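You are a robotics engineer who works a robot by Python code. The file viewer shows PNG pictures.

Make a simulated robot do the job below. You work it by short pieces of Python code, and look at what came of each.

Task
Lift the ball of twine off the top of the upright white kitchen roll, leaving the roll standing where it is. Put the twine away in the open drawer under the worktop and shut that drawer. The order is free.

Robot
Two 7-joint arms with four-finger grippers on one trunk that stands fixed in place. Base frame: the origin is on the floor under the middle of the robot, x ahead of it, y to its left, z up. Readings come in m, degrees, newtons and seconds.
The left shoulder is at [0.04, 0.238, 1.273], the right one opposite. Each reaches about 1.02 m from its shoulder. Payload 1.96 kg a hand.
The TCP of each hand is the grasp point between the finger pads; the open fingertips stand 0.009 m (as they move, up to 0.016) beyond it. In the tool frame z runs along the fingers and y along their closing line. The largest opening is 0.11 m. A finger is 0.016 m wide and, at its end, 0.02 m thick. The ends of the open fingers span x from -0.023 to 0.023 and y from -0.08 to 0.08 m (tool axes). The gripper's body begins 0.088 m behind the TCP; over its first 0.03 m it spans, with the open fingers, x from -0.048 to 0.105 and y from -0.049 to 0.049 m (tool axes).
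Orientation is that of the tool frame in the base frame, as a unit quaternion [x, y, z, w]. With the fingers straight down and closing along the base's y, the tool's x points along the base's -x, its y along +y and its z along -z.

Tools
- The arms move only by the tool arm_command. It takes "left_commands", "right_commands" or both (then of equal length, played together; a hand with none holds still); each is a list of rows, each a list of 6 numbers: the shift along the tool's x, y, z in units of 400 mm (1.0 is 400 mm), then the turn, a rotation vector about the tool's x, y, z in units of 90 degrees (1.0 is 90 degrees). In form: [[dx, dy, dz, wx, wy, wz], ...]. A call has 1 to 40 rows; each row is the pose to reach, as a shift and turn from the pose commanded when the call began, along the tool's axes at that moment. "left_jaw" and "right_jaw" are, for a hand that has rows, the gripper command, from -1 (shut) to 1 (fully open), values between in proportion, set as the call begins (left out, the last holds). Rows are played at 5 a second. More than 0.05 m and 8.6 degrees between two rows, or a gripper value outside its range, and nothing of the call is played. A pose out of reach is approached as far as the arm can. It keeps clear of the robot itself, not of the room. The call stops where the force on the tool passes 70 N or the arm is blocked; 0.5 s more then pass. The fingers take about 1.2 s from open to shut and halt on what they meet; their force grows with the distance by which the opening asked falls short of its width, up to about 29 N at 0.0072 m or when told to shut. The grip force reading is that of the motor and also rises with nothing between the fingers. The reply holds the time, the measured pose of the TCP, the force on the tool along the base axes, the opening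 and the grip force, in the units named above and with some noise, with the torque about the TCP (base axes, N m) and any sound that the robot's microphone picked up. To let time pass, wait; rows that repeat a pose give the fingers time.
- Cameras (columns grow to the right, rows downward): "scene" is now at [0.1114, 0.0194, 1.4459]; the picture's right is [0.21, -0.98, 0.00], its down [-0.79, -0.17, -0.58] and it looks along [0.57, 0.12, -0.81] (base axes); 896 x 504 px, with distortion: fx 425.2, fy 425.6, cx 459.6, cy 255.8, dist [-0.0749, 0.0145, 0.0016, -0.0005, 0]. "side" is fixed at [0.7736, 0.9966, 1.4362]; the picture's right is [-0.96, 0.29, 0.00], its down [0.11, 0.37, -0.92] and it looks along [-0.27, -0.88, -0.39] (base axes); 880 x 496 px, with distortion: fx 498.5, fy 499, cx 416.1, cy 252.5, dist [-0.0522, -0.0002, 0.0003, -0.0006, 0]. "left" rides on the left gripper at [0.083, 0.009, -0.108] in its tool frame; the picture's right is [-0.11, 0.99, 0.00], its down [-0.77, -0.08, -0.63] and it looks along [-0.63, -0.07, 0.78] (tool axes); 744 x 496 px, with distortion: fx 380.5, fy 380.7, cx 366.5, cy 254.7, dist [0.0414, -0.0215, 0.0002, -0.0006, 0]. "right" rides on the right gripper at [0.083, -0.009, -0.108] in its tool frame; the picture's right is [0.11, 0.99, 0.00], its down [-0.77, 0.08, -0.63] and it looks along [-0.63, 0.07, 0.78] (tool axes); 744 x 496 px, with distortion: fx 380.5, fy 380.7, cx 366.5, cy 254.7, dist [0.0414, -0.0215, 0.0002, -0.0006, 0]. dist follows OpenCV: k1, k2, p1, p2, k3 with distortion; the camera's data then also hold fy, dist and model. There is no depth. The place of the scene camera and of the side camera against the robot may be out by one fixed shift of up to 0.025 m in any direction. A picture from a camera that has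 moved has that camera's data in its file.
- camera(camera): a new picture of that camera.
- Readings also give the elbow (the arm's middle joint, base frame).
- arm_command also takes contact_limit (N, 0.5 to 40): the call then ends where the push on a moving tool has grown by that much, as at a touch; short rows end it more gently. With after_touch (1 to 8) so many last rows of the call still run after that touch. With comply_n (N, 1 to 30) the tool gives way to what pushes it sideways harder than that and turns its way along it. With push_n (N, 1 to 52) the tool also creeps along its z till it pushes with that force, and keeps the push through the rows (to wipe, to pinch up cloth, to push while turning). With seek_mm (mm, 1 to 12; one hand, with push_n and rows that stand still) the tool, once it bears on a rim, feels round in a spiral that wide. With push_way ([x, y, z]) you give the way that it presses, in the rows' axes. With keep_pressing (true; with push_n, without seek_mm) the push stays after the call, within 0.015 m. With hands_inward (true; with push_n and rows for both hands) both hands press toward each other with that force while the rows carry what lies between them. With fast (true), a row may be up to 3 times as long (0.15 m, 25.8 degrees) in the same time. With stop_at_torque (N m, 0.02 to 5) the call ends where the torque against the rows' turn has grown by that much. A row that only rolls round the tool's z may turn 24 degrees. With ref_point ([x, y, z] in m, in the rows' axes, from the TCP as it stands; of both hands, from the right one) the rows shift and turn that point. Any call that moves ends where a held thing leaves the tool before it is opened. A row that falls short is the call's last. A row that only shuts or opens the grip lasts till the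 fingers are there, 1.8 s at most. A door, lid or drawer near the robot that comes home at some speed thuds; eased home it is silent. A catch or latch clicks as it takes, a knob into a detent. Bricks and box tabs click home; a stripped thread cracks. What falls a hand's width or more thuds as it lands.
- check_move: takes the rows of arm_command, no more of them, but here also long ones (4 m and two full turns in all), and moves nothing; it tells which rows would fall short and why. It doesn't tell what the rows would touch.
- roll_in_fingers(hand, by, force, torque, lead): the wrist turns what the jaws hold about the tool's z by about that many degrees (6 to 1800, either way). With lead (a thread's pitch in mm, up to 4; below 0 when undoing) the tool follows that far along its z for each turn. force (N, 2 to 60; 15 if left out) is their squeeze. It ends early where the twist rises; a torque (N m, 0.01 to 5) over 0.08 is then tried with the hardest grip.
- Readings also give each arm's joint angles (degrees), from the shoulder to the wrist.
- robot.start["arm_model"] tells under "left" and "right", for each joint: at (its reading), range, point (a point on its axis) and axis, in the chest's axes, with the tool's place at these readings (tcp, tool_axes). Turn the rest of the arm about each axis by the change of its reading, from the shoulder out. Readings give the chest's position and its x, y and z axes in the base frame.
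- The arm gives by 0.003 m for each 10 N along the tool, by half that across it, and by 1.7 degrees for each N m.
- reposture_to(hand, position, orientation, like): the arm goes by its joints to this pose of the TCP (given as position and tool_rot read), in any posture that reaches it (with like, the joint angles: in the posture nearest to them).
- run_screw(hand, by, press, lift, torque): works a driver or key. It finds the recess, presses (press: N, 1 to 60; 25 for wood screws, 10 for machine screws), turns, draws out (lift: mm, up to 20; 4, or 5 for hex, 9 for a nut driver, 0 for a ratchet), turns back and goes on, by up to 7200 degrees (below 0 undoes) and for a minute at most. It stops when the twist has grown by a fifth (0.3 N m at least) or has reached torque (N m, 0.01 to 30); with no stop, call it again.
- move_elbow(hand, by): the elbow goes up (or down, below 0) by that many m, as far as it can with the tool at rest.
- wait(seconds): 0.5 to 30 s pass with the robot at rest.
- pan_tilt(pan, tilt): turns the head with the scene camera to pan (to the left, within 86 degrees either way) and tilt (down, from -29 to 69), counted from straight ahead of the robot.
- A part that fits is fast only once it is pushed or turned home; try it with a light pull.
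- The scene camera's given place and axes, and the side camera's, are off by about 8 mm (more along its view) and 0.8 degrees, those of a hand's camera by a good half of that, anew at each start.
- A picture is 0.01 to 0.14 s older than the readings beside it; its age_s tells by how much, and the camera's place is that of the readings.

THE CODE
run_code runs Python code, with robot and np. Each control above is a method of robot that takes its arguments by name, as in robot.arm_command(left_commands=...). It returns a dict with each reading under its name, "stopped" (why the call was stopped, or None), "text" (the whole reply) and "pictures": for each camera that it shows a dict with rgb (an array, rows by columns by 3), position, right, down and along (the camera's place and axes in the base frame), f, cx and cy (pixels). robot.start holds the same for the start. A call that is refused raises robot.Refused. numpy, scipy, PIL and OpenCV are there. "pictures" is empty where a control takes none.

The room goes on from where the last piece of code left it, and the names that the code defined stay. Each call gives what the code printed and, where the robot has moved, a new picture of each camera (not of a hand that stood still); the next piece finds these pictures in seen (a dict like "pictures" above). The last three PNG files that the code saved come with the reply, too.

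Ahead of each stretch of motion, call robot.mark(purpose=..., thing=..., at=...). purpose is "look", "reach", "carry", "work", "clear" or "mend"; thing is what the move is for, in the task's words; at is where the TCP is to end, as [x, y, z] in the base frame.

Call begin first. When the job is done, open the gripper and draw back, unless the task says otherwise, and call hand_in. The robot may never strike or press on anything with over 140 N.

Request:
begin()

```text
The code runs in /workdir/runs/start0.
clock: 0.0
left_position: [0.3279, 0.1623, 1.4238]
left_tool_rot: [-0.075, 0.997, -0.001, -0.001]
left_wrist_force: [0.6, 0.0, 0.4]
left_ft_torque: [0.02, 0.0, 0.02]
left_width: 0.1099
left_grasp_force: 0.0
left_joint angles: [131.2, 37.5, -74.5, 115.6, -92.4, 137.4, -132.4]
left_elbow: [0.3141, 0.4815, 1.5263]
right_position: [0.3743, -0.5487, 1.3282]
right_tool_rot: [0.0, 1.0, -0.001, 0.0]
right_wrist_force: [0.1, -0.2, 0.3]
right_ft_torque: [0.05, 0.04, 0.01]
right_width: 0.11
right_grasp_force: 0.1
right_joint angles: [112.4, -5.3, 68.8, 104.8, 12.8, 132.6, 23.7]
right_elbow: [0.4467, -0.226, 1.4521]
chest position: [0.0001, -0.0008, 1.2728]
chest axes: [[1.0, 0.0, 0.0], [0.0, 1.0, 0.0], [0.0, 0.0, 1.0]]
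head pan, tilt: [12.0, 54.3]
at 0 s; pictures: scene, right, left, side
```

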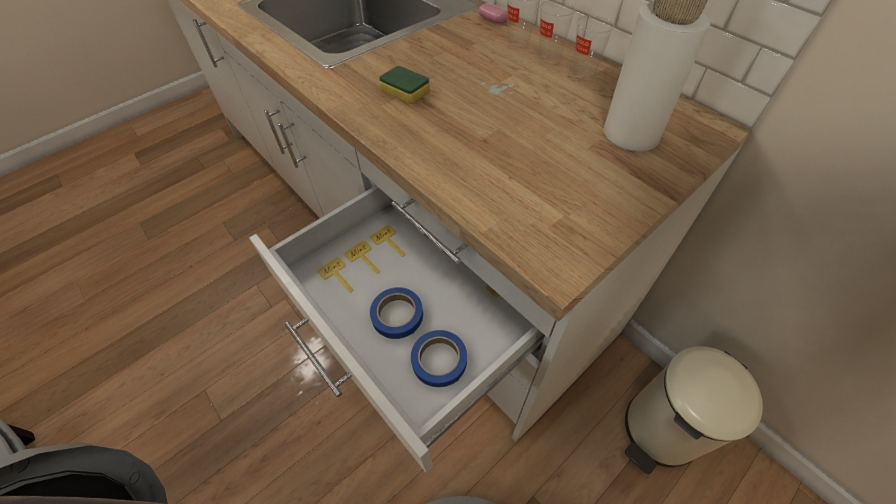

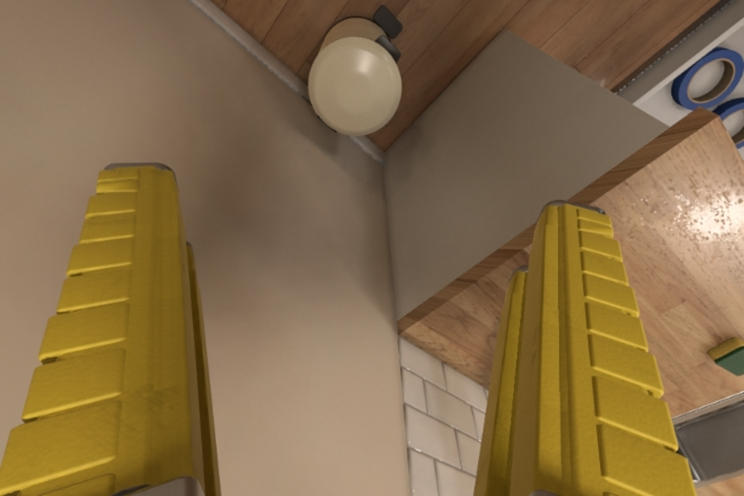

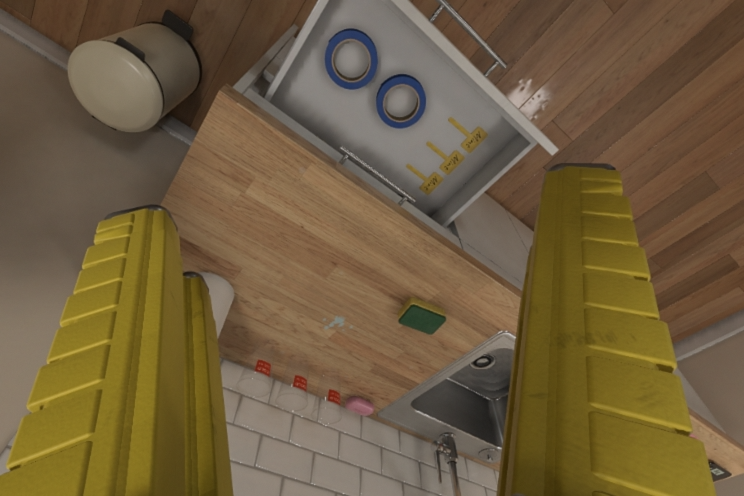

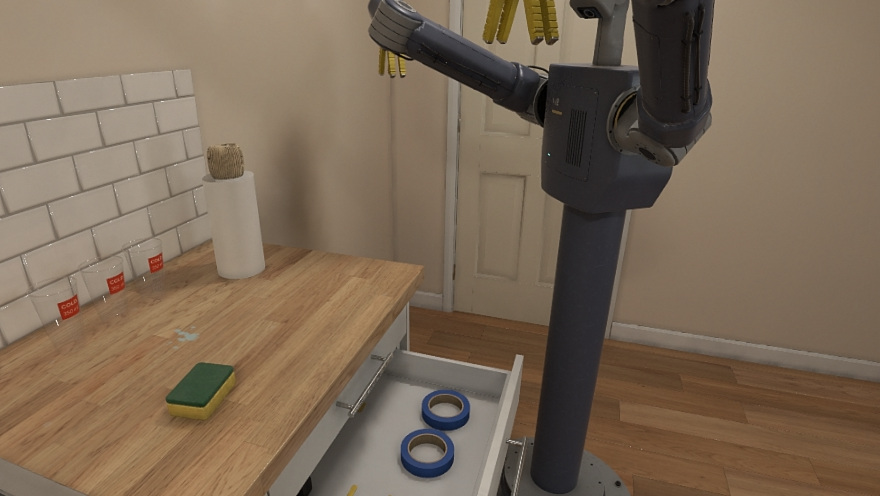

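```python
import numpy as np, cv2
from PIL import Image
s=robot.start
for k,v in s.items():
    if k!='pictures': print(k, v)
for c,p in s['pictures'].items():
    print(c,{k:v for k,v in p.items() if k!='rgb'})
    Image.fromarray(p['rgb']).save(f'start_{c}.png')
```

```text
stopped None
text clock: 0.0
left_position: [0.3279, 0.1623, 1.4238]
left_tool_rot: [-0.075, 0.997, -0.001, -0.001]
left_wrist_force: [0.6, 0.0, 0.4]
left_ft_torque: [0.02, 0.0, 0.02]
left_width: 0.1099
left_grasp_force: 0.0
left_joint angles: [131.2, 37.5, -74.5, 115.6, -92.4, 137.4, -132.4]
left_elbow: [0.3141, 0.4815, 1.5263]
right_position: [0.3743, -0.5487, 1.3282]
right_tool_rot: [0.0, 1.0, -0.001, 0.0]
right_wrist_force: [0.1, -0.2, 0.3]
right_ft_torque: [0.05, 0.04, 0.01]
right_width: 0.11
right_grasp_force: 0.1
right_joint angles: [112.4, -5.3, 68.8, 104.8, 12.8, 132.6, 23.7]
right_elbow: [0.4467, -0.226, 1.4521]
chest position: [0.0001, -0.0008, 1.2728]
chest axes: [[1.0, 0.0, 0.0], [0.0, 1.0, 0.0], [0.0, 0.0, 1.0]]
head pan, tilt: [12.0, 54.3]
clock 0.0
left_position [0.3279, 0.1623, 1.4238]
left_tool_rot [-0.075, 0.997, -0.001, -0.001]
left_wrist_force [0.6, 0.0, 0.4]
left_ft_torque [0.02, 0.0, 0.02]
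left_width 0.1099
left_grasp_force 0.0
left_joint angles [131.2, 37.5, -74.5, 115.6, -92.4, 137.4, -132.4]
left_elbow [0.3141, 0.4815, 1.5263]
right_position [0.3743, -0.5487, 1.3282]
right_tool_rot [0.0, 1.0, -0.001, 0.0]
right_wrist_force [0.1, -0.2, 0.3]
right_ft_torque [0.05, 0.04, 0.01]
right_width 0.11
right_grasp_force 0.1
right_joint angles [112.4, -5.3, 68.8, 104.8, 12.8, 132.6, 23.7]
right_elbow [0.4467, -0.226, 1.4521]
chest position [0.0001, -0.0008, 1.2728]
chest axes [[1.0, 0.0, 0.0], [0.0, 1.0, 0.0], [0.0, 0.0, 1.0]]
head pan, tilt [12.0, 54.3]
arm_model {'left': {'at': [131.22, 37.45, -74.47, 115.59, -92.45, 137.44, -132.39], 'range': [[-66.0, 170.0], [-23.0, 147.0], [-147.0, 147.0], [2.0, 144.0], [-164.0, 164.0], [-164.0, 164.0], [-172.0, 172.0]], 'point': [[0.04, 0.1611, 0.0], [0.04, 0.2383, 0.0], [0.1193, 0.319, 0.0695], [0.313, 0.4821, 0.2509], [0.3324, 0.3846, 0.3083], [0.3279, 0.1621, 0.3793], [0.3278, 0.162, 0.3243]], 'axis': [[0.0, -1.0, 0.0], [-0.659, 0.0, 0.7522], [-0.5971, -0.6081, -0.5231], [0.7574, -0.2125, -0.6174], [0.0196, 0.9525, -0.3039], [0.5465, 0.6729, 0.4985], [0.0007, 0.0019, 1.0]], 'slides': [False, False, False, False, False, False, False], 'tcp': [0.3277, 0.1617, 0.1515], 'tool_axes': [[-0.989, -0.148, 0.0009], [-0.148, 0.989, -0.0017], [-0.0007, -0.0019, -1.0]]}, 'right': {'at': [112.37, -5.29, 68.81, 104.82, 12.82, 132.62, 23.71], 'range': [[-66.0, 170.0], [-23.0, 147.0], [-147.0, 147.0], [2.0, 144.0], [-164.0, 164.0], [-164.0, 164.0], [-172.0, 172.0]], 'point': [[0.04, -0.1611, 0.0], [0.04, -0.2383, 0.0], [0.1622, -0.2261, 0.0503], [0.4456, -0.2282, 0.1798], [0.4425, -0.3344, 0.2234], [0.3743, -0.5495, 0.2836], [0.3743, -0.5496, 0.2286]], 'axis': [[0.0, -1.0, 0.0], [0.3806, 0.0, -0.9247], [0.9208, 0.0922, 0.379], [0.3856, -0.36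, -0.8495], [-0.2916, -0.9211, 0.2579], [0.348, -0.7931, -0.4999], [0.0, -0.0004, -1.0]], 'slides': [False, False, False, False, False, False, False], 'tcp': [0.3743, -0.5496, 0.0558], 'tool_axes': [[-1.0, 0.0002, 0.0], [0.0002, 1.0, -0.0004], [0.0, -0.0004, -1.0]]}}
scene {'position': array([0.1114, 0.0194, 1.4459]), 'right': array([ 0.2074, -0.9783,  0.    ]), 'down': array([-0.7949, -0.1685, -0.5829]), 'along': array([ 0.5702,  0.1209, -0.8126]), 'f': 425.2, 'cx': 459.6, 'cy': 255.8, 'fy': 425.6, 'dist': array([-0.0749,  0.0145,  0.0016, -0.0005,  0.    ]), 'model': 'radial', 'age_s': 0.082}
right {'position': array([ 0.2915, -0.558 ,  1.4352]), 'right': array([-1.053e-01,  9.944e-01, -1.000e-04]), 'down': array([0.7722, 0.0818, 0.6301]), 'along': array([ 0.6266,  0.0663, -0.7766]), 'f': 380.5, 'cx': 366.5, 'cy': 254.7, 'fy': 380.7, 'dist': array([ 0.0414, -0.0215,  0.0002, -0.0006,  0.    ]), 'model': 'radial', 'age_s': 0.095}
left {'position': array([0.2436, 0.1576, 1.533 ]), 'right': array([-4.39e-02,  9.99e-01, -5.00e-04]), 'down': array([0.7757, 0.0344, 0.6302]), 'along': array([ 0.6296,  0.0272, -0.7764]), 'f': 380.5, 'cx': 366.5, 'cy': 254.7, 'fy': 380.7, 'dist': array([ 0.0414, -0.0215,  0.0002, -0.0006,  0.    ]), 'model': 'radial', 'age_s': 0.102}
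side {'position': array([0.7736, 0.9966, 1.4362]), 'right': array([-0.9555,  0.295 ,  0.    ]), 'down': array([ 0.1136,  0.368 , -0.9228]), 'along': array([-0.2722, -0.8818, -0.3852]), 'f': 498.5, 'cx': 416.1, 'cy': 252.5, 'fy': 499.0, 'dist': array([-0.0522, -0.0002,  0.0003, -0.0006,  0.    ]), 'model': 'radial', 'age_s': 0.095}
at 0 s; pictures: start_right.png, start_left.png, start_side.png
```

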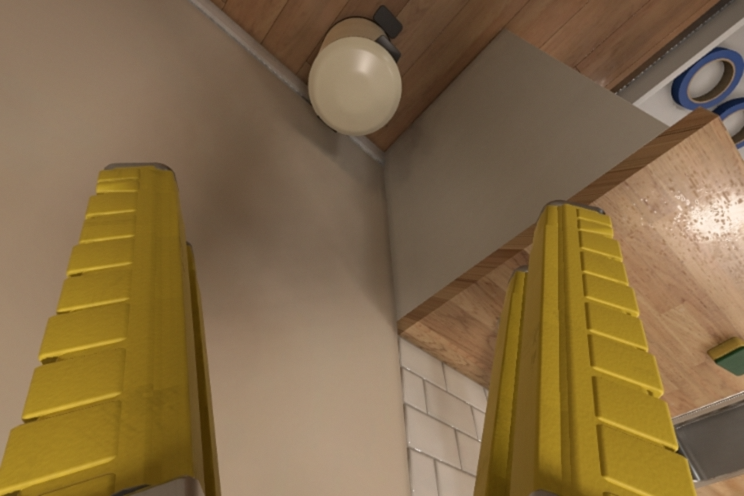

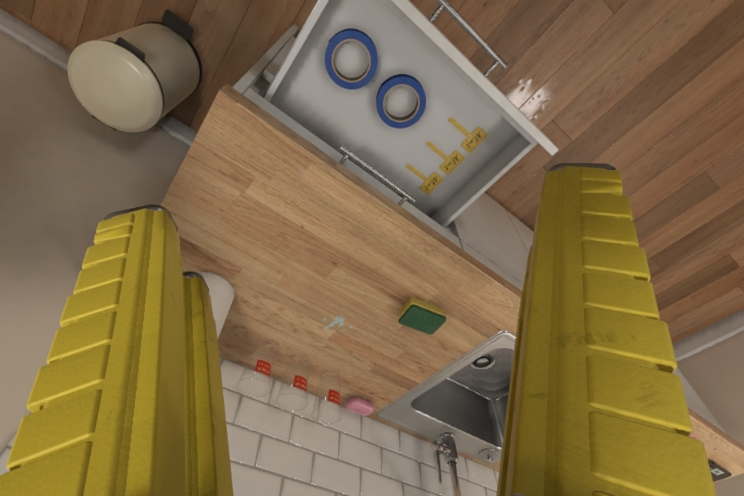

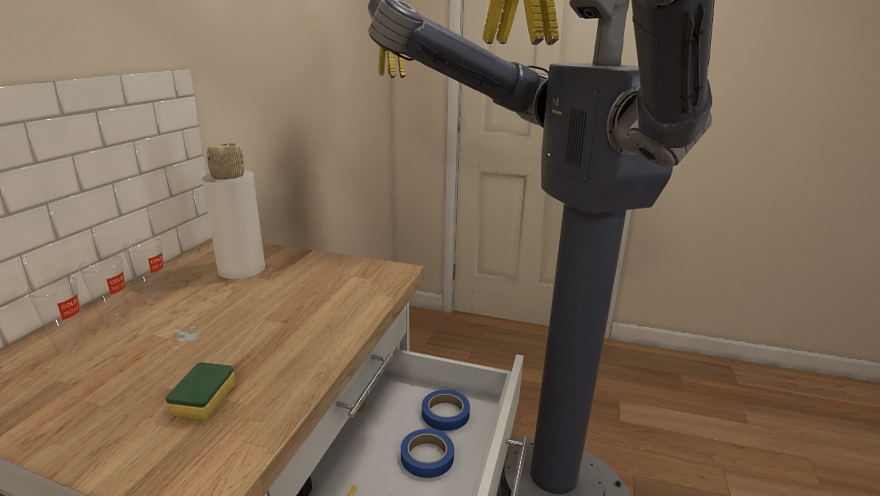

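```python
P0=s['pictures']
def ray(p,u,v):
    K=np.array([[p['f'],0,p['cx']],[0,p['fy'],p['cy']],[0,0,1.]])
    x,y=cv2.undistortPointsIter(np.array([[[u,v]]],float),K,np.array(p['dist']),None,None,(3,100,1e-9))[0,0]
    d=x*np.array(p['right'])+y*np.array(p['down'])+np.array(p['along'])
    return np.array(p['position']),d/np.linalg.norm(d)
def proj(p,X):
    X=np.atleast_2d(np.array(X,float))-np.array(p['position'])
    Rm=np.array([p['right'],p['down'],p['along']])
    K=np.array([[p['f'],0,p['cx']],[0,p['fy'],p['cy']],[0,0,1.]])
    return cv2.projectPoints((Rm@X.T).T.copy(),np.zeros(3),np.zeros(3),K,np.array(p['dist']))[0][:,0]
def tri(obs):
    A=np.zeros((3,3));b=np.zeros(3)
    for p,u,v in obs:
        o,d=ray(p,u,v);M=np.eye(3)-np.outer(d,d);A+=M;b+=M@o
    X=np.linalg.solve(A,b)
    return X,[np.round(proj(p,X)[0]-[u,v],1) for p,u,v in obs]
def onz(p,u,v,z):
    o,d=ray(p,u,v);return o+d*(z-o[2])/d[2]
from PIL import ImageDraw
def crop(p,box,sc,name,step=20,marks=()):
    im=Image.fromarray(p['rgb']).crop(box).resize(((box[2]-box[0])*sc,(box[3]-box[1])*sc),Image.BICUBIC)
    d=ImageDraw.Draw(im)
    for x in range((box[0]//step+1)*step,box[2],step):
        X=(x-box[0]+.5)*sc;d.line([X,0,X,8],fill=(0,255,0));d.text((X+2,8),str(x),fill=(0,255,0))
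        for y in range((box[1]//step+1)*step,box[3],step):
            Y=(y-box[1]+.5)*sc;d.ellipse([X-1,Y-1,X+1,Y+1],fill=(0,255,0))
    for y in range((box[1]//step+1)*step,box[3],step):
        Y=(y-box[1]+.5)*sc;d.line([0,Y,8,Y],fill=(0,255,0));d.text((10,Y-4),str(y),fill=(0,255,0))
    for u,v in marks:
        X=(u-box[0]+.5)*sc;Y=(v-box[1]+.5)*sc;d.ellipse([X-2,Y-2,X+2,Y+2],outline=(255,0,0))
    im.save(name)
crop(P0['scene'],(230,140,590,490),3,'a.png')
crop(P0['side'],(290,240,560,496),4,'b.png')
crop(P0['left'],(200,0,580,270),3,'c.png')
```

```text
at 0 s; pictures: a.png, b.png, c.png
```

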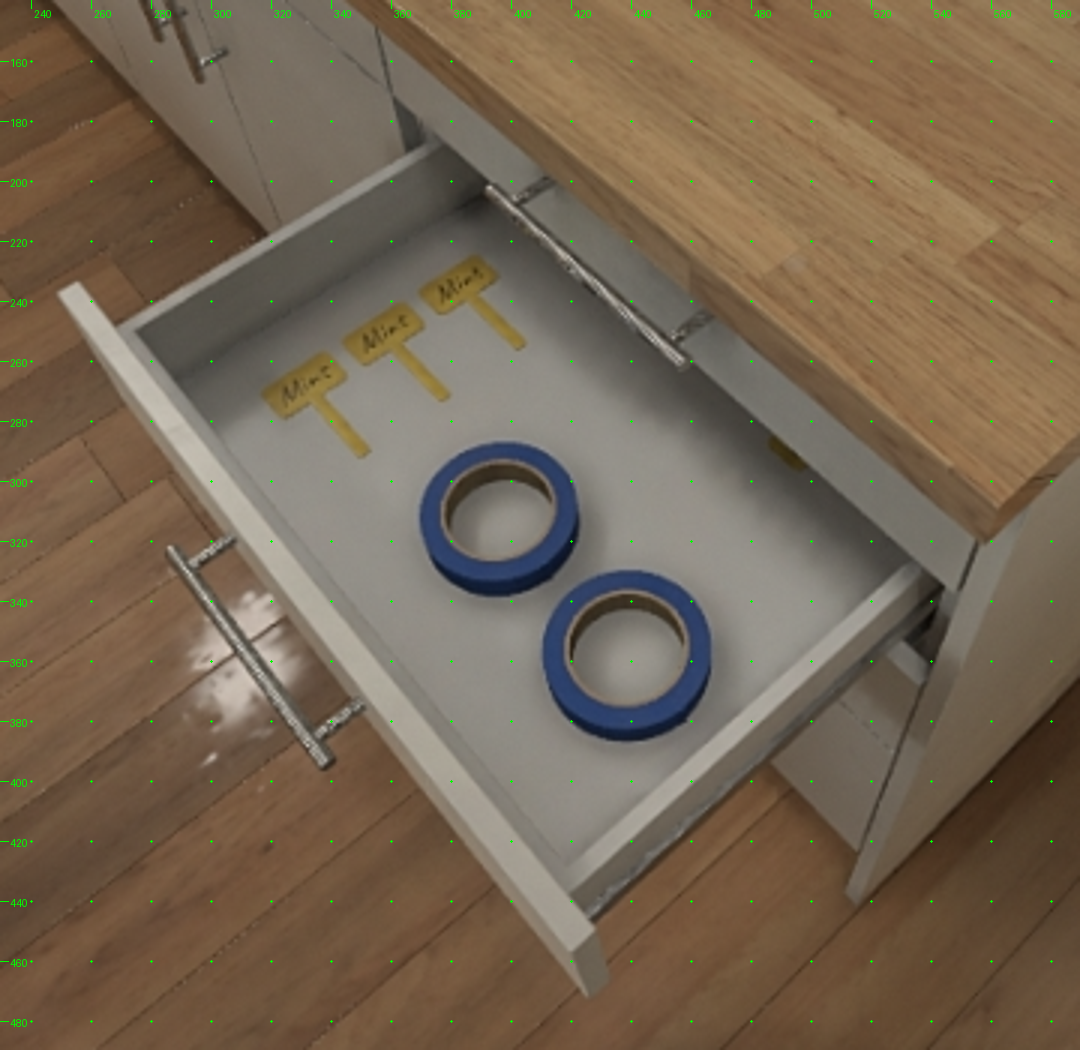

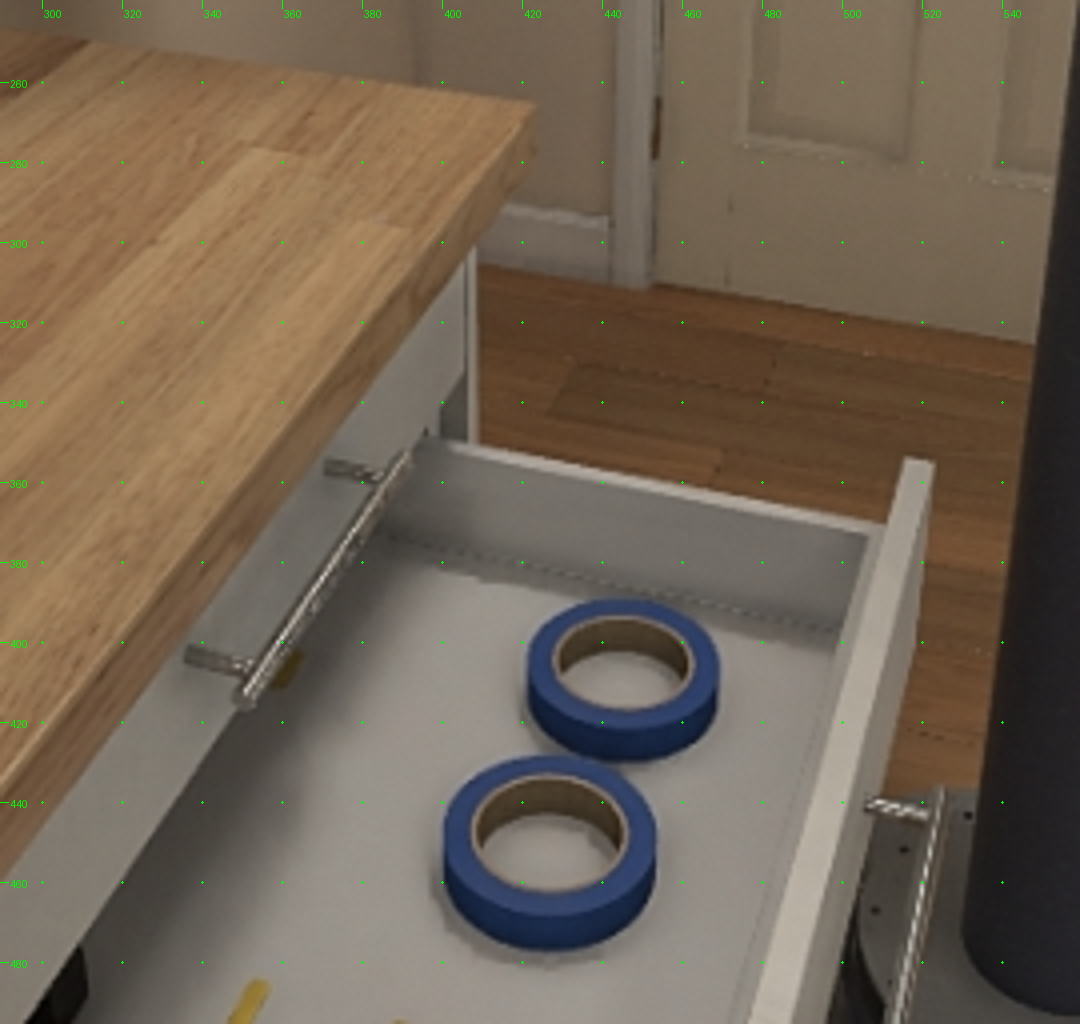

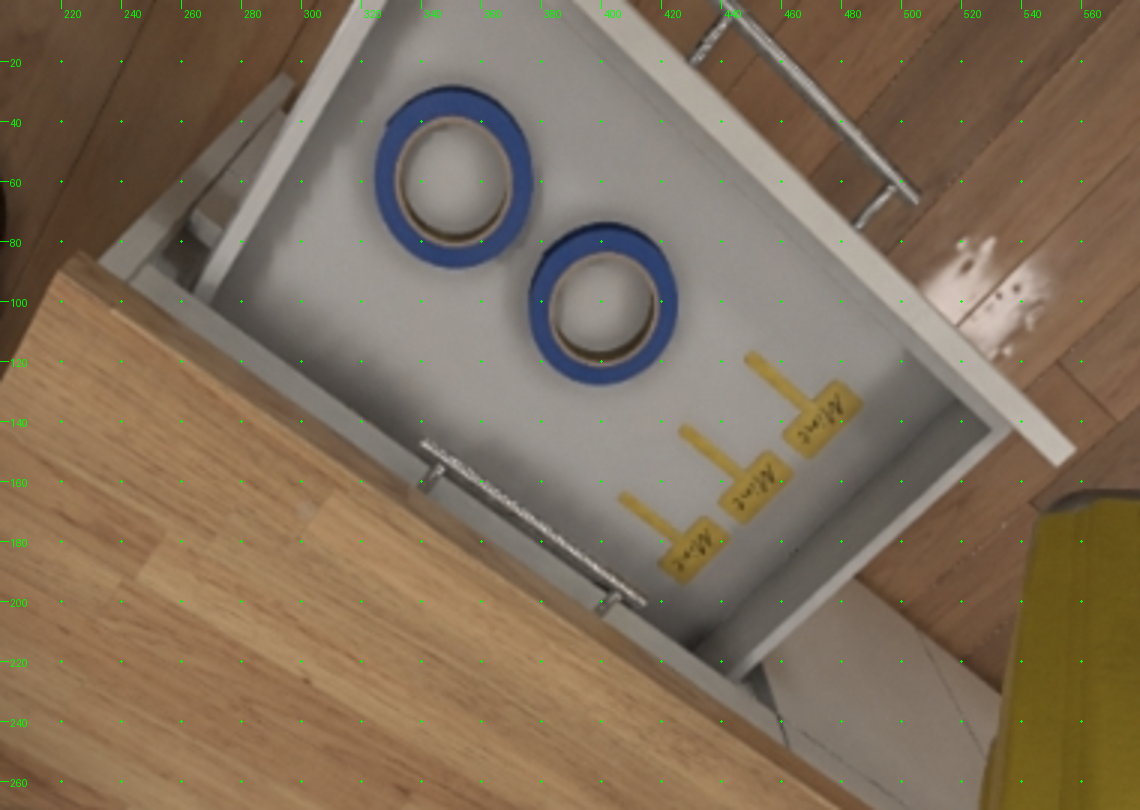

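```python
crop(P0['scene'],(560,0,780,170),5,'a.png')
crop(P0['side'],(150,125,310,300),6,'b.png')
crop(P0['right'],(370,0,744,400),3,'c.png')
```

```text
at 0 s; pictures: a.png, b.png, c.png
```

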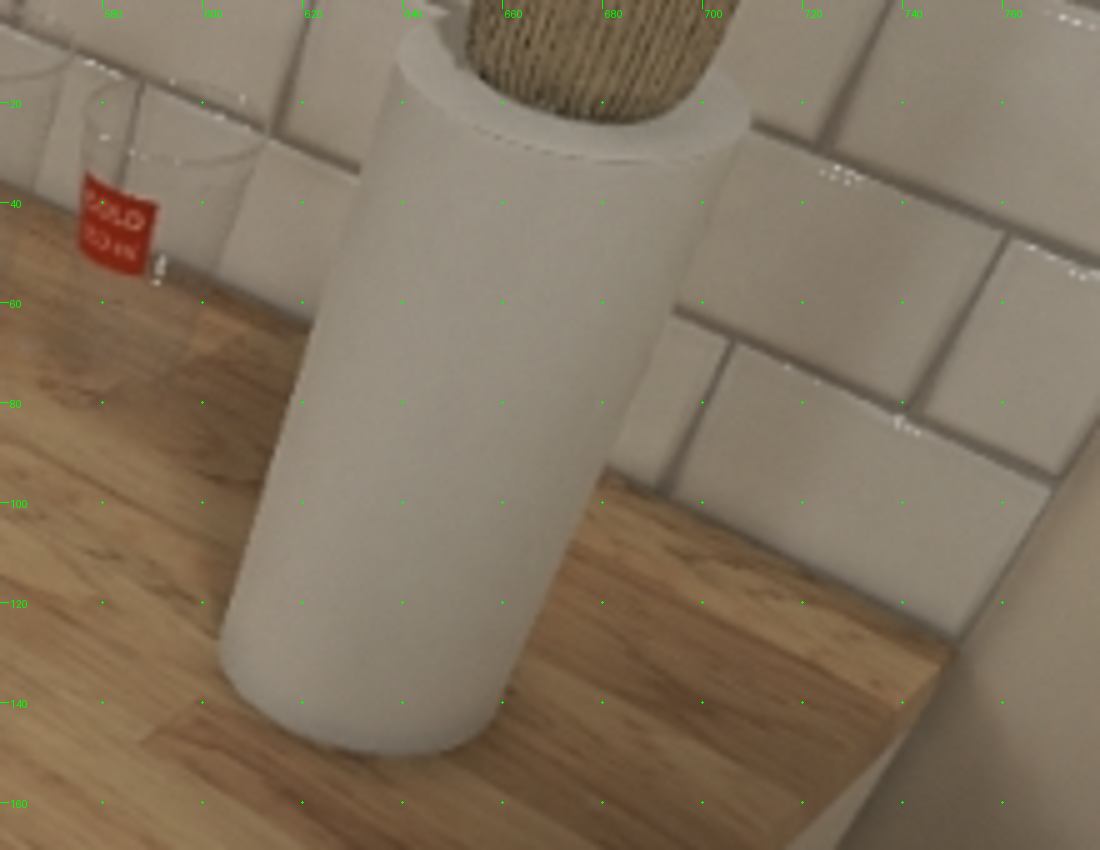

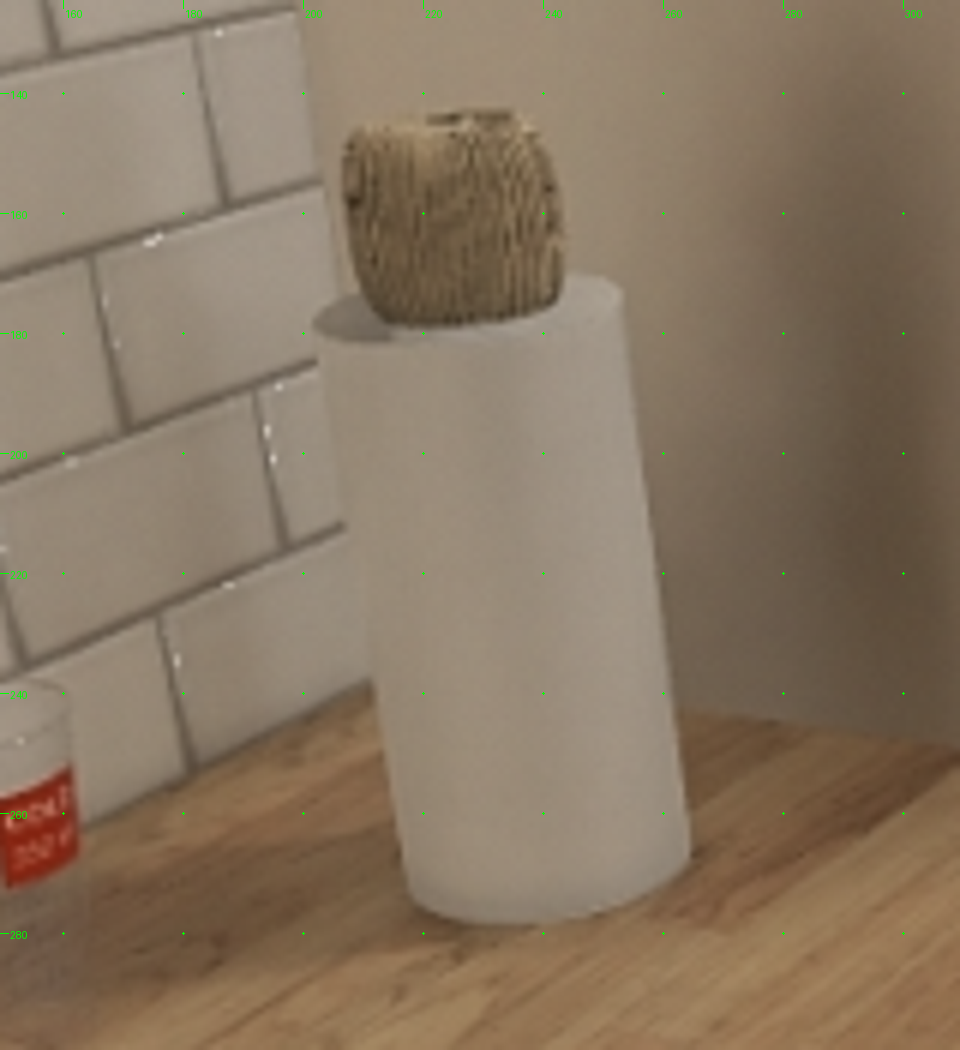

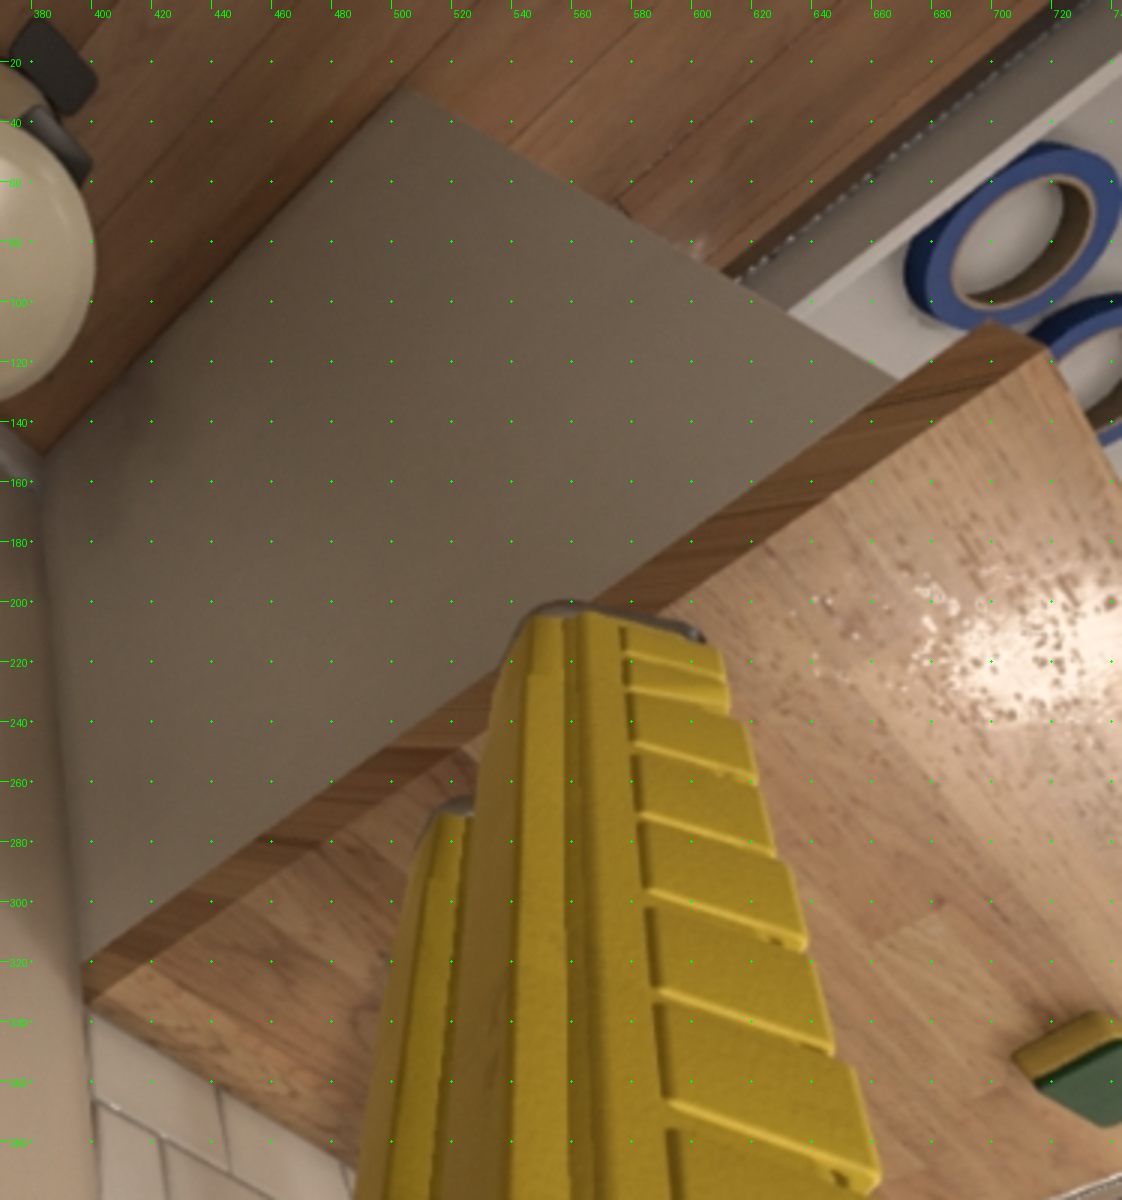

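```python
from scipy.optimize import least_squares
from scipy.spatial.transform import Rotation as Rot
pts={
'wt_fr':dict(scene=(562,310),side=(422.5,265),left=(219,90),right=(718,115)),
'wt_br':dict(scene=(750.5,129),right=(398,335)),
'tape1':dict(scene=(438.7,355.5),side=(445,405),left=(350.7,59.7),right=(710.3,79.5)),
'tape2':dict(scene=(395.7,309.5),side=(427,447.5),left=(400.3,102.7)),
'uh_r':dict(scene=(457.5,260),side=(391.5,352.5),left=(340,146.5)),
'uh_l':dict(scene=(392,201.5),side=(350,414),left=(415,200)),
'h_r':dict(scene=(339,394),side=(524.5,437)),
'h_l':dict(scene=(286,322),left=(505.5,66.5)),
'f_lo':dict(scene=(249,237),left=(558,149)),
'f_li':dict(scene=(255.5,233.5),left=(552,154.5)),
'f_ro':dict(scene=(419.5,454),side=(523,355)),
'f_ri':dict(scene=(427.5,447.5),side=(515.5,354)),
'm1':dict(scene=(351,290.5),left=(449,118)),
'm2':dict(scene=(378,272),left=(427,142.5)),
'm3':dict(scene=(403,254.5),left=(406.5,164.5),side=(355,484.5)),
'sponge':dict(scene=(404.5,79),side=(201,384),left=(421.5,319)),
'cab_foot':dict(scene=(515,441),left=(295,24),right=(505,28)),
}
cams=['scene','side','left','right']
def adj(p,x):
    q=dict(p);Rm=Rot.from_rotvec(x[3:6]).as_matrix()
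    q['position']=np.array(p['position'])+x[:3]
    for k in('right','down','along'):q[k]=Rm@np.array(p[k])
    return q
names=list(pts)
X0=np.array([tri([(P0[c],*uv) for c,uv in pts[n].items()])[0] for n in names])
for n in names: print(n,*[np.round(a,3) for a in tri([(P0[c],*uv) for c,uv in pts[n].items()])[0:1]],tri([(P0[c],*uv) for c,uv in pts[n].items()])[1])
def unpack(x):
    C={}
    for i,c in enumerate(cams):
        d=x[6*i:6*i+6].copy()
        if i<2:d[:3]+=x[24:27]
        C[c]=adj(P0[c],d)
    return C,x[27:].reshape(-1,3)
def res(x):
    C,X=unpack(x);r=[]
    for n,Xi in zip(names,X):
        for c,uv in pts[n].items(): r+=list((proj(C[c],Xi)[0]-uv)/0.7)
    for i in range(4):
        k=1 if i<2 else .55
        r+=list(x[6*i:6*i+3]/(0.005*k))+list(x[6*i+3:6*i+6]/np.radians(.5*k))
    r+=list(x[24:27]/0.012)
    return np.array(r)
sol=least_squares(res,np.r_[np.zeros(27),X0.ravel()])
C0,X=unpack(sol.x)
print(sol.cost);print(np.round(sol.x[:24].reshape(4,6)*[1,1,1,57.3,57.3,57.3],4),sol.x[24:27])
W=dict(zip(names,X))
for n in names:print(n,np.round(W[n],4))
```

```text
wt_fr [ 0.424 -0.067  0.923] [array([ 3.9, -3.4]), array([1.8, 4.9]), array([-6. , -2.6]), array([6.4, 3.5])]
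wt_br [ 0.925 -0.423  0.914] [array([-0. ,  0.5]), array([0.1, 0.4])]
tape1 [0.43  0.125 0.651] [array([ 2.1, -2.4]), array([1.5, 3.1]), array([-3.6, -2.9]), array([3.5, 1.8])]
tape2 [0.511 0.241 0.656] [array([ 0.7, -3.8]), array([2.2, 1.6]), array([-1.6, -1.9])]
uh_r [0.551 0.115 0.818] [array([ 0.8, -4.1]), array([2.6, 2.1]), array([-1.9, -0.9])]
uh_l [0.67  0.277 0.812] [array([ 0.7, -3.7]), array([4. , 2.9]), array([-2.1,  0. ])]
h_r [0.308 0.285 0.669] [array([ 1.9, -1.6]), array([2. , 0.4])]
h_l [0.437 0.468 0.63 ] [array([ 1. , -0.5]), array([ 0.9, -0.8])]
f_lo [0.591 0.613 0.695] [array([ 0.3, -0.1]), array([ 0.3, -0.2])]
f_li [0.607 0.607 0.69 ] [array([ 0.3, -0.1]), array([ 0.3, -0.2])]
f_ro [0.226 0.105 0.744] [array([ 0.8, -0.8]), array([0.7, 0.2])]
f_ri [0.239 0.095 0.743] [array([ 1.5, -1.5]), array([1.3, 0.3])]
m1 [0.569 0.379 0.579] [array([ 0.9, -0.5]), array([ 0.8, -0.7])]
m2 [0.636 0.334 0.573] [array([ 0.8, -0.5]), array([ 0.7, -0.6])]
m3 [0.67  0.273 0.632] [array([ 0.8, -4. ]), array([-1.7, -1.3]), array([3.3, 2.5])]
sponge [0.901 0.307 0.948] [array([-0.1, -4.9]), array([4.5, 5.1]), array([-2.4, -0.1])]
cab_foot [ 0.463 -0.086 -0.017] [array([-1.7, -4.8]), array([-1.5, -4.8]), array([-1.2, -0. ])]
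13.039778820744573
[[ 8.000e-04 -1.000e-03  7.000e-04  4.367e-01 -8.031e-01  2.163e-01]
 [-1.900e-03  1.000e-04 -2.600e-03  7.455e-01 -2.902e-01  2.187e-01]
 [-3.000e-04  6.000e-04 -4.000e-04 -6.240e-02  3.359e-01 -2.674e-01]
 [ 6.000e-04 -4.000e-04  1.000e-03 -4.390e-02 -6.930e-02 -3.830e-02]] [-0.00627353 -0.00507074 -0.01109953]
wt_fr [ 0.4261 -0.0642  0.9071]
wt_br [ 0.9315 -0.4236  0.9104]
tape1 [0.4329 0.1303 0.6345]
tape2 [0.5151 0.2452 0.637 ]
uh_r [0.5554 0.117  0.7989]
uh_l [0.674  0.2817 0.7982]
h_r [0.3128 0.2922 0.6506]
h_l [0.43   0.4576 0.6515]
f_lo [0.5773 0.5954 0.7199]
f_li [0.592  0.5886 0.7164]
f_ro [0.2303 0.1089 0.7195]
f_ri [0.2433 0.0988 0.718 ]
m1 [0.5531 0.3671 0.6133]
m2 [0.6157 0.3234 0.6118]
m3 [0.6743 0.2782 0.6168]
sponge [0.9033 0.3099 0.9383]
cab_foot [ 0.4649 -0.0851 -0.0162]
at 0 s; pictures: none, as the robot has not moved
```

```python
n_in=W['wt_br']-W['wt_fr'];n_in[2]=0;n_in/=np.linalg.norm(n_in);a_l=np.array([-n_in[1],n_in[0],0])
print(n_in,np.degrees(np.arctan2(n_in[1],n_in[0])))
O=np.r_[W['wt_fr'][:2],0]
def cab(X):X=np.array(X)-O;return np.array([X@n_in,X@a_l,X[2]])
def base(c):return O+c[0]*n_in+c[1]*a_l+[0,0,c[2]]
for n in names:print(n,np.round(cab(W[n]),3))
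for nm,o in dict(rolltop=[('scene',674.5,17),('side',227.3,175.7)],rollbot=[('scene',631.5,133),('side',241,269.5)],twbot=[('scene',677.5,10),('side',226.5,174.5)]).items():
    X,e=tri([(C0[c],u,v) for c,u,v in o]);print(nm,np.round(X,4),e,np.round(cab(X),3))
    W[nm]=X
D=np.linalg.norm(W['twbot']-C0['side']['position'])
def atd(p,u,v,X):
    o,d=ray(p,u,v);h=(X-o).copy();h[2]=0;L=np.linalg.norm(h);h/=L;return o+d*L/(d@h)
for uv in [(206.5,158),(243.7,160),(224,144),(226.5,175),(201.5,178),(253,173)]:
    print(uv,np.round(atd(C0['side'],*uv,W['twbot']),4))
```

```text
[ 0.8149369  -0.57954969  0.        ] -35.41887637032974
wt_fr [0.    0.    0.907]
wt_br [0.62 0.   0.91]
tape1 [-0.107  0.162  0.635]
tape2 [-0.107  0.304  0.637]
uh_r [0.    0.223 0.799]
uh_l [0.001 0.426 0.798]
h_r [-0.299  0.225  0.651]
h_l [-0.299  0.427  0.652]
f_lo [-0.259  0.625  0.72 ]
f_li [-0.243  0.628  0.716]
f_ro [-0.26   0.028  0.72 ]
f_ri [-0.244  0.027  0.718]
m1 [-0.146  0.425  0.613]
m2 [-0.07   0.426  0.612]
m3 [0.004 0.423 0.617]
sponge [0.172 0.581 0.938]
cab_foot [ 0.044  0.005 -0.016]
rolltop [ 0.8549 -0.1744  1.1391] [array([-0.1,  0.3]), array([-0.1, -0.2])] [0.413 0.159 1.139]
rollbot [ 0.8568 -0.1738  0.9076] [array([-0.5,  0.9]), array([-0.5, -0.6])] [0.415 0.16  0.908]
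twbot [ 0.8574 -0.1752  1.1454] [array([-1.3,  2.8]), array([-0.8, -1.7])] [0.416 0.159 1.145]
(206.5, 158) [ 0.8925 -0.1724  1.1821]
(243.7, 160) [ 0.8152 -0.1785  1.1705]
(224, 144) [ 0.852  -0.1756  1.2096]
(226.5, 175) [ 0.8563 -0.1753  1.1401]
(201.5, 178) [ 0.9095 -0.1711  1.1388]
(253, 173) [ 0.7987 -0.1798  1.1389]
at 0 s; pictures: none, as the robot has not moved
```

```python
def rect(p,z,name,xr=(-.32,.2),yr=(0,.66),sc=1400):
    xs=np.arange(xr[1],xr[0],-1/sc);ys=np.arange(yr[1],yr[0],-1/sc)
    G=O+xs[:,None,None]*n_in+ys[None,:,None]*a_l+np.array([0,0,z])
    Xc=(G-p['position'])@np.array([p['right'],p['down'],p['along']]).T
    x=Xc[...,0]/Xc[...,2];y=Xc[...,1]/Xc[...,2];r2=x*x+y*y;k=p['dist'];g=1+k[0]*r2+k[1]*r2*r2
    u=(x*g+2*k[2]*x*y+k[3]*(r2+2*x*x))*p['f']+p['cx'];v=(y*g+k[2]*(r2+2*y*y)+2*k[3]*x*y)*p['fy']+p['cy']
    im=Image.fromarray(cv2.remap(p['rgb'],u.astype('f4'),v.astype('f4'),cv2.INTER_CUBIC));d=ImageDraw.Draw(im)
    for a in np.arange(-.3,.2,.05):
        for b in np.arange(0,.66,.05):
            X=(yr[1]-b)*sc;Y=(xr[1]-a)*sc;d.ellipse([X-1,Y-1,X+1,Y+1],fill=(255,0,0));d.text((X,2),f'{b:.2f}',fill=(0,255,0))
        d.text((2,Y),f'{a:.2f}',fill=(0,255,0))
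    im.save(name)
rect(C0['scene'],.612,'a.png');rect(C0['side'],.612,'b.png')
crop(P0['side'],(350,0,730,230),3,'c.png')
```

```text
at 0 s; pictures: a.png, b.png, c.png
```

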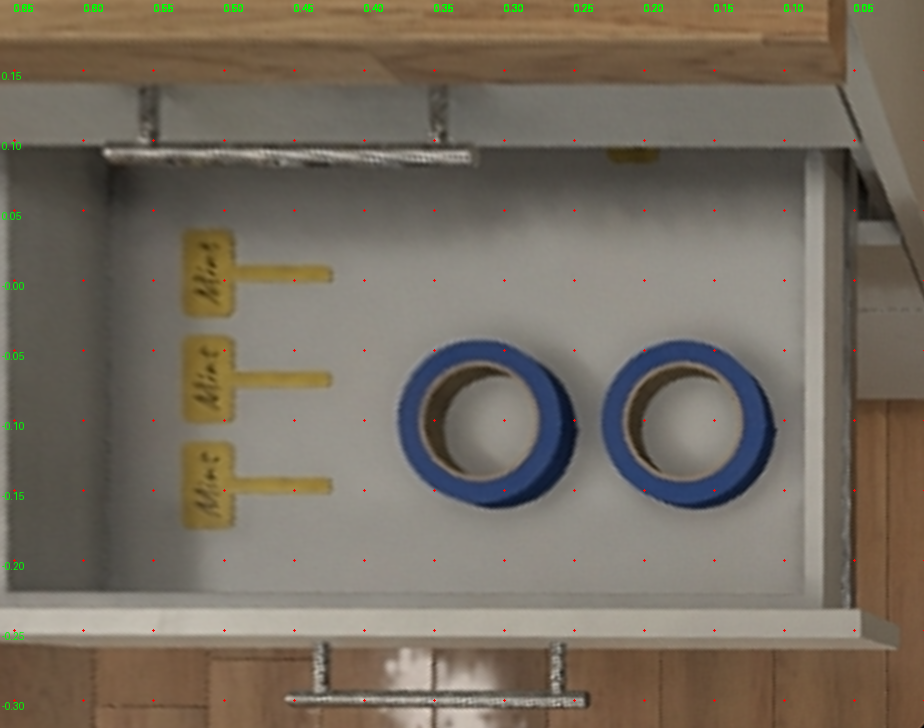

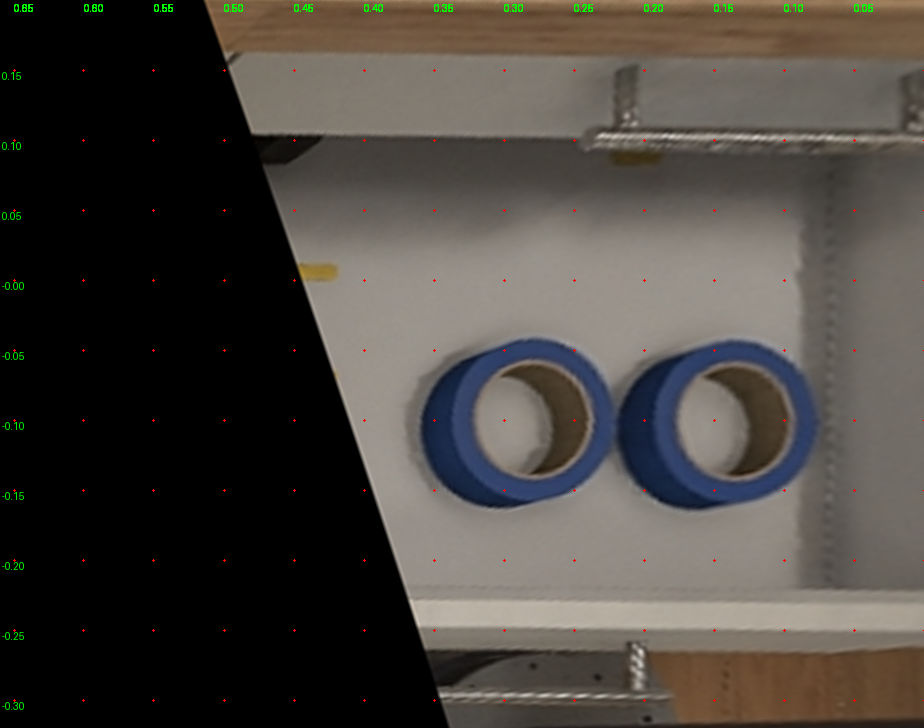

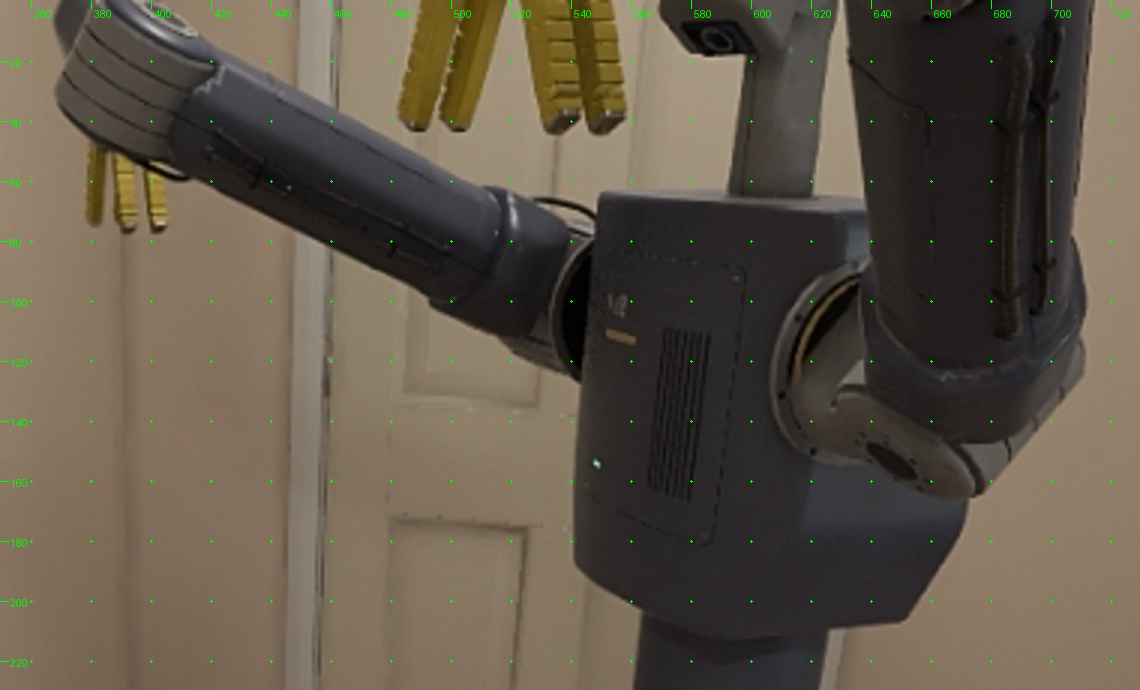

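```python
from scipy.spatial.transform import Slerp
def ori(yaw,tilt,flip=False):
    R=Rot.from_euler('z',yaw,degrees=True)*Rot.from_euler('y',-tilt,degrees=True)*Rot.from_quat([0,1,0,0])
    return R*Rot.from_euler('z',180,degrees=True) if flip else R
def rows_from(cur,poses):
    p0,R0=cur
    return [list(np.r_[R0.inv().apply(np.array(p)-p0)/.4,(R0.inv()*R).as_rotvec()/(np.pi/2)]) for p,R in poses]
def pose(r,h):return np.array(r[h+'_position']),Rot.from_quat(r[h+'_tool_rot'])
cur={h:pose(s,h) for h in('left','right')}
YAW=-35.4
tw=np.array([.856,-.175,1.175])
T=32
Rg=ori(5,T);Rp=ori(YAW,T)
print(Rg.as_matrix())
poses=[(tw-Rg.apply([0,0,.13]),Rg),(tw,Rg),(tw+[-.01,0,.05],Rg),(base([.2,.2,1.17]),ori(-10,T)),(base([-.09,.233,1.0]),Rp),(base([-.07,.233,.75]),Rp),(base([-.01,.233,.69]),Rp),(base([-.01,.233,.648]),Rp),(base([-.1,.233,.8]),Rp),(base([-.34,.25,.8]),ori(YAW,30)),(base([-.34,.25,.65]),ori(YAW,30)),(base([-.02,.25,.65]),ori(YAW,40))]
print(robot.check_move(right_commands=rows_from(cur['right'],poses))['text'])
poses=[(base([-.36,.4,1.0]),ori(YAW,30)),(base([-.34,.326,.65]),ori(YAW,45)),(base([-.02,.326,.65]),ori(YAW,45))]
r=robot.check_move(left_commands=rows_from(cur['left'],poses));print(r)
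```

```text
[[-0.84482102 -0.08715574  0.52790276]
 [-0.07391226  0.9961947   0.04618551]
 [-0.52991926  0.         -0.8480481 ]]
right hand would fall short: row 1, 2, 3, 4, 5, 6, 7, 8, 9, 10, 11, 12 (row 1: the arm would meet the robot's body; short by 0.202 m and 12.0 degrees; no clear posture reaches the last pose from here; it does with the tool turned by [13.0, 4.0, 7.0] degrees about the base axes)
{'stopped': None, 'text': 'left hand would fall short: row 1, 2, 3 (row 1: joint 4 at its end (1 is at the shoulder); short by 0.283 m and 29.0 degrees; another posture of the arm reaches the last pose)', 'left hand would fall short': 'row 1, 2, 3 (row 1: joint 4 at its end (1 is at the shoulder); short by 0.283 m and 29.0 degrees; another posture of the arm reaches the last pose)', 'pictures': {}}
at 0 s; pictures: scene, side
```

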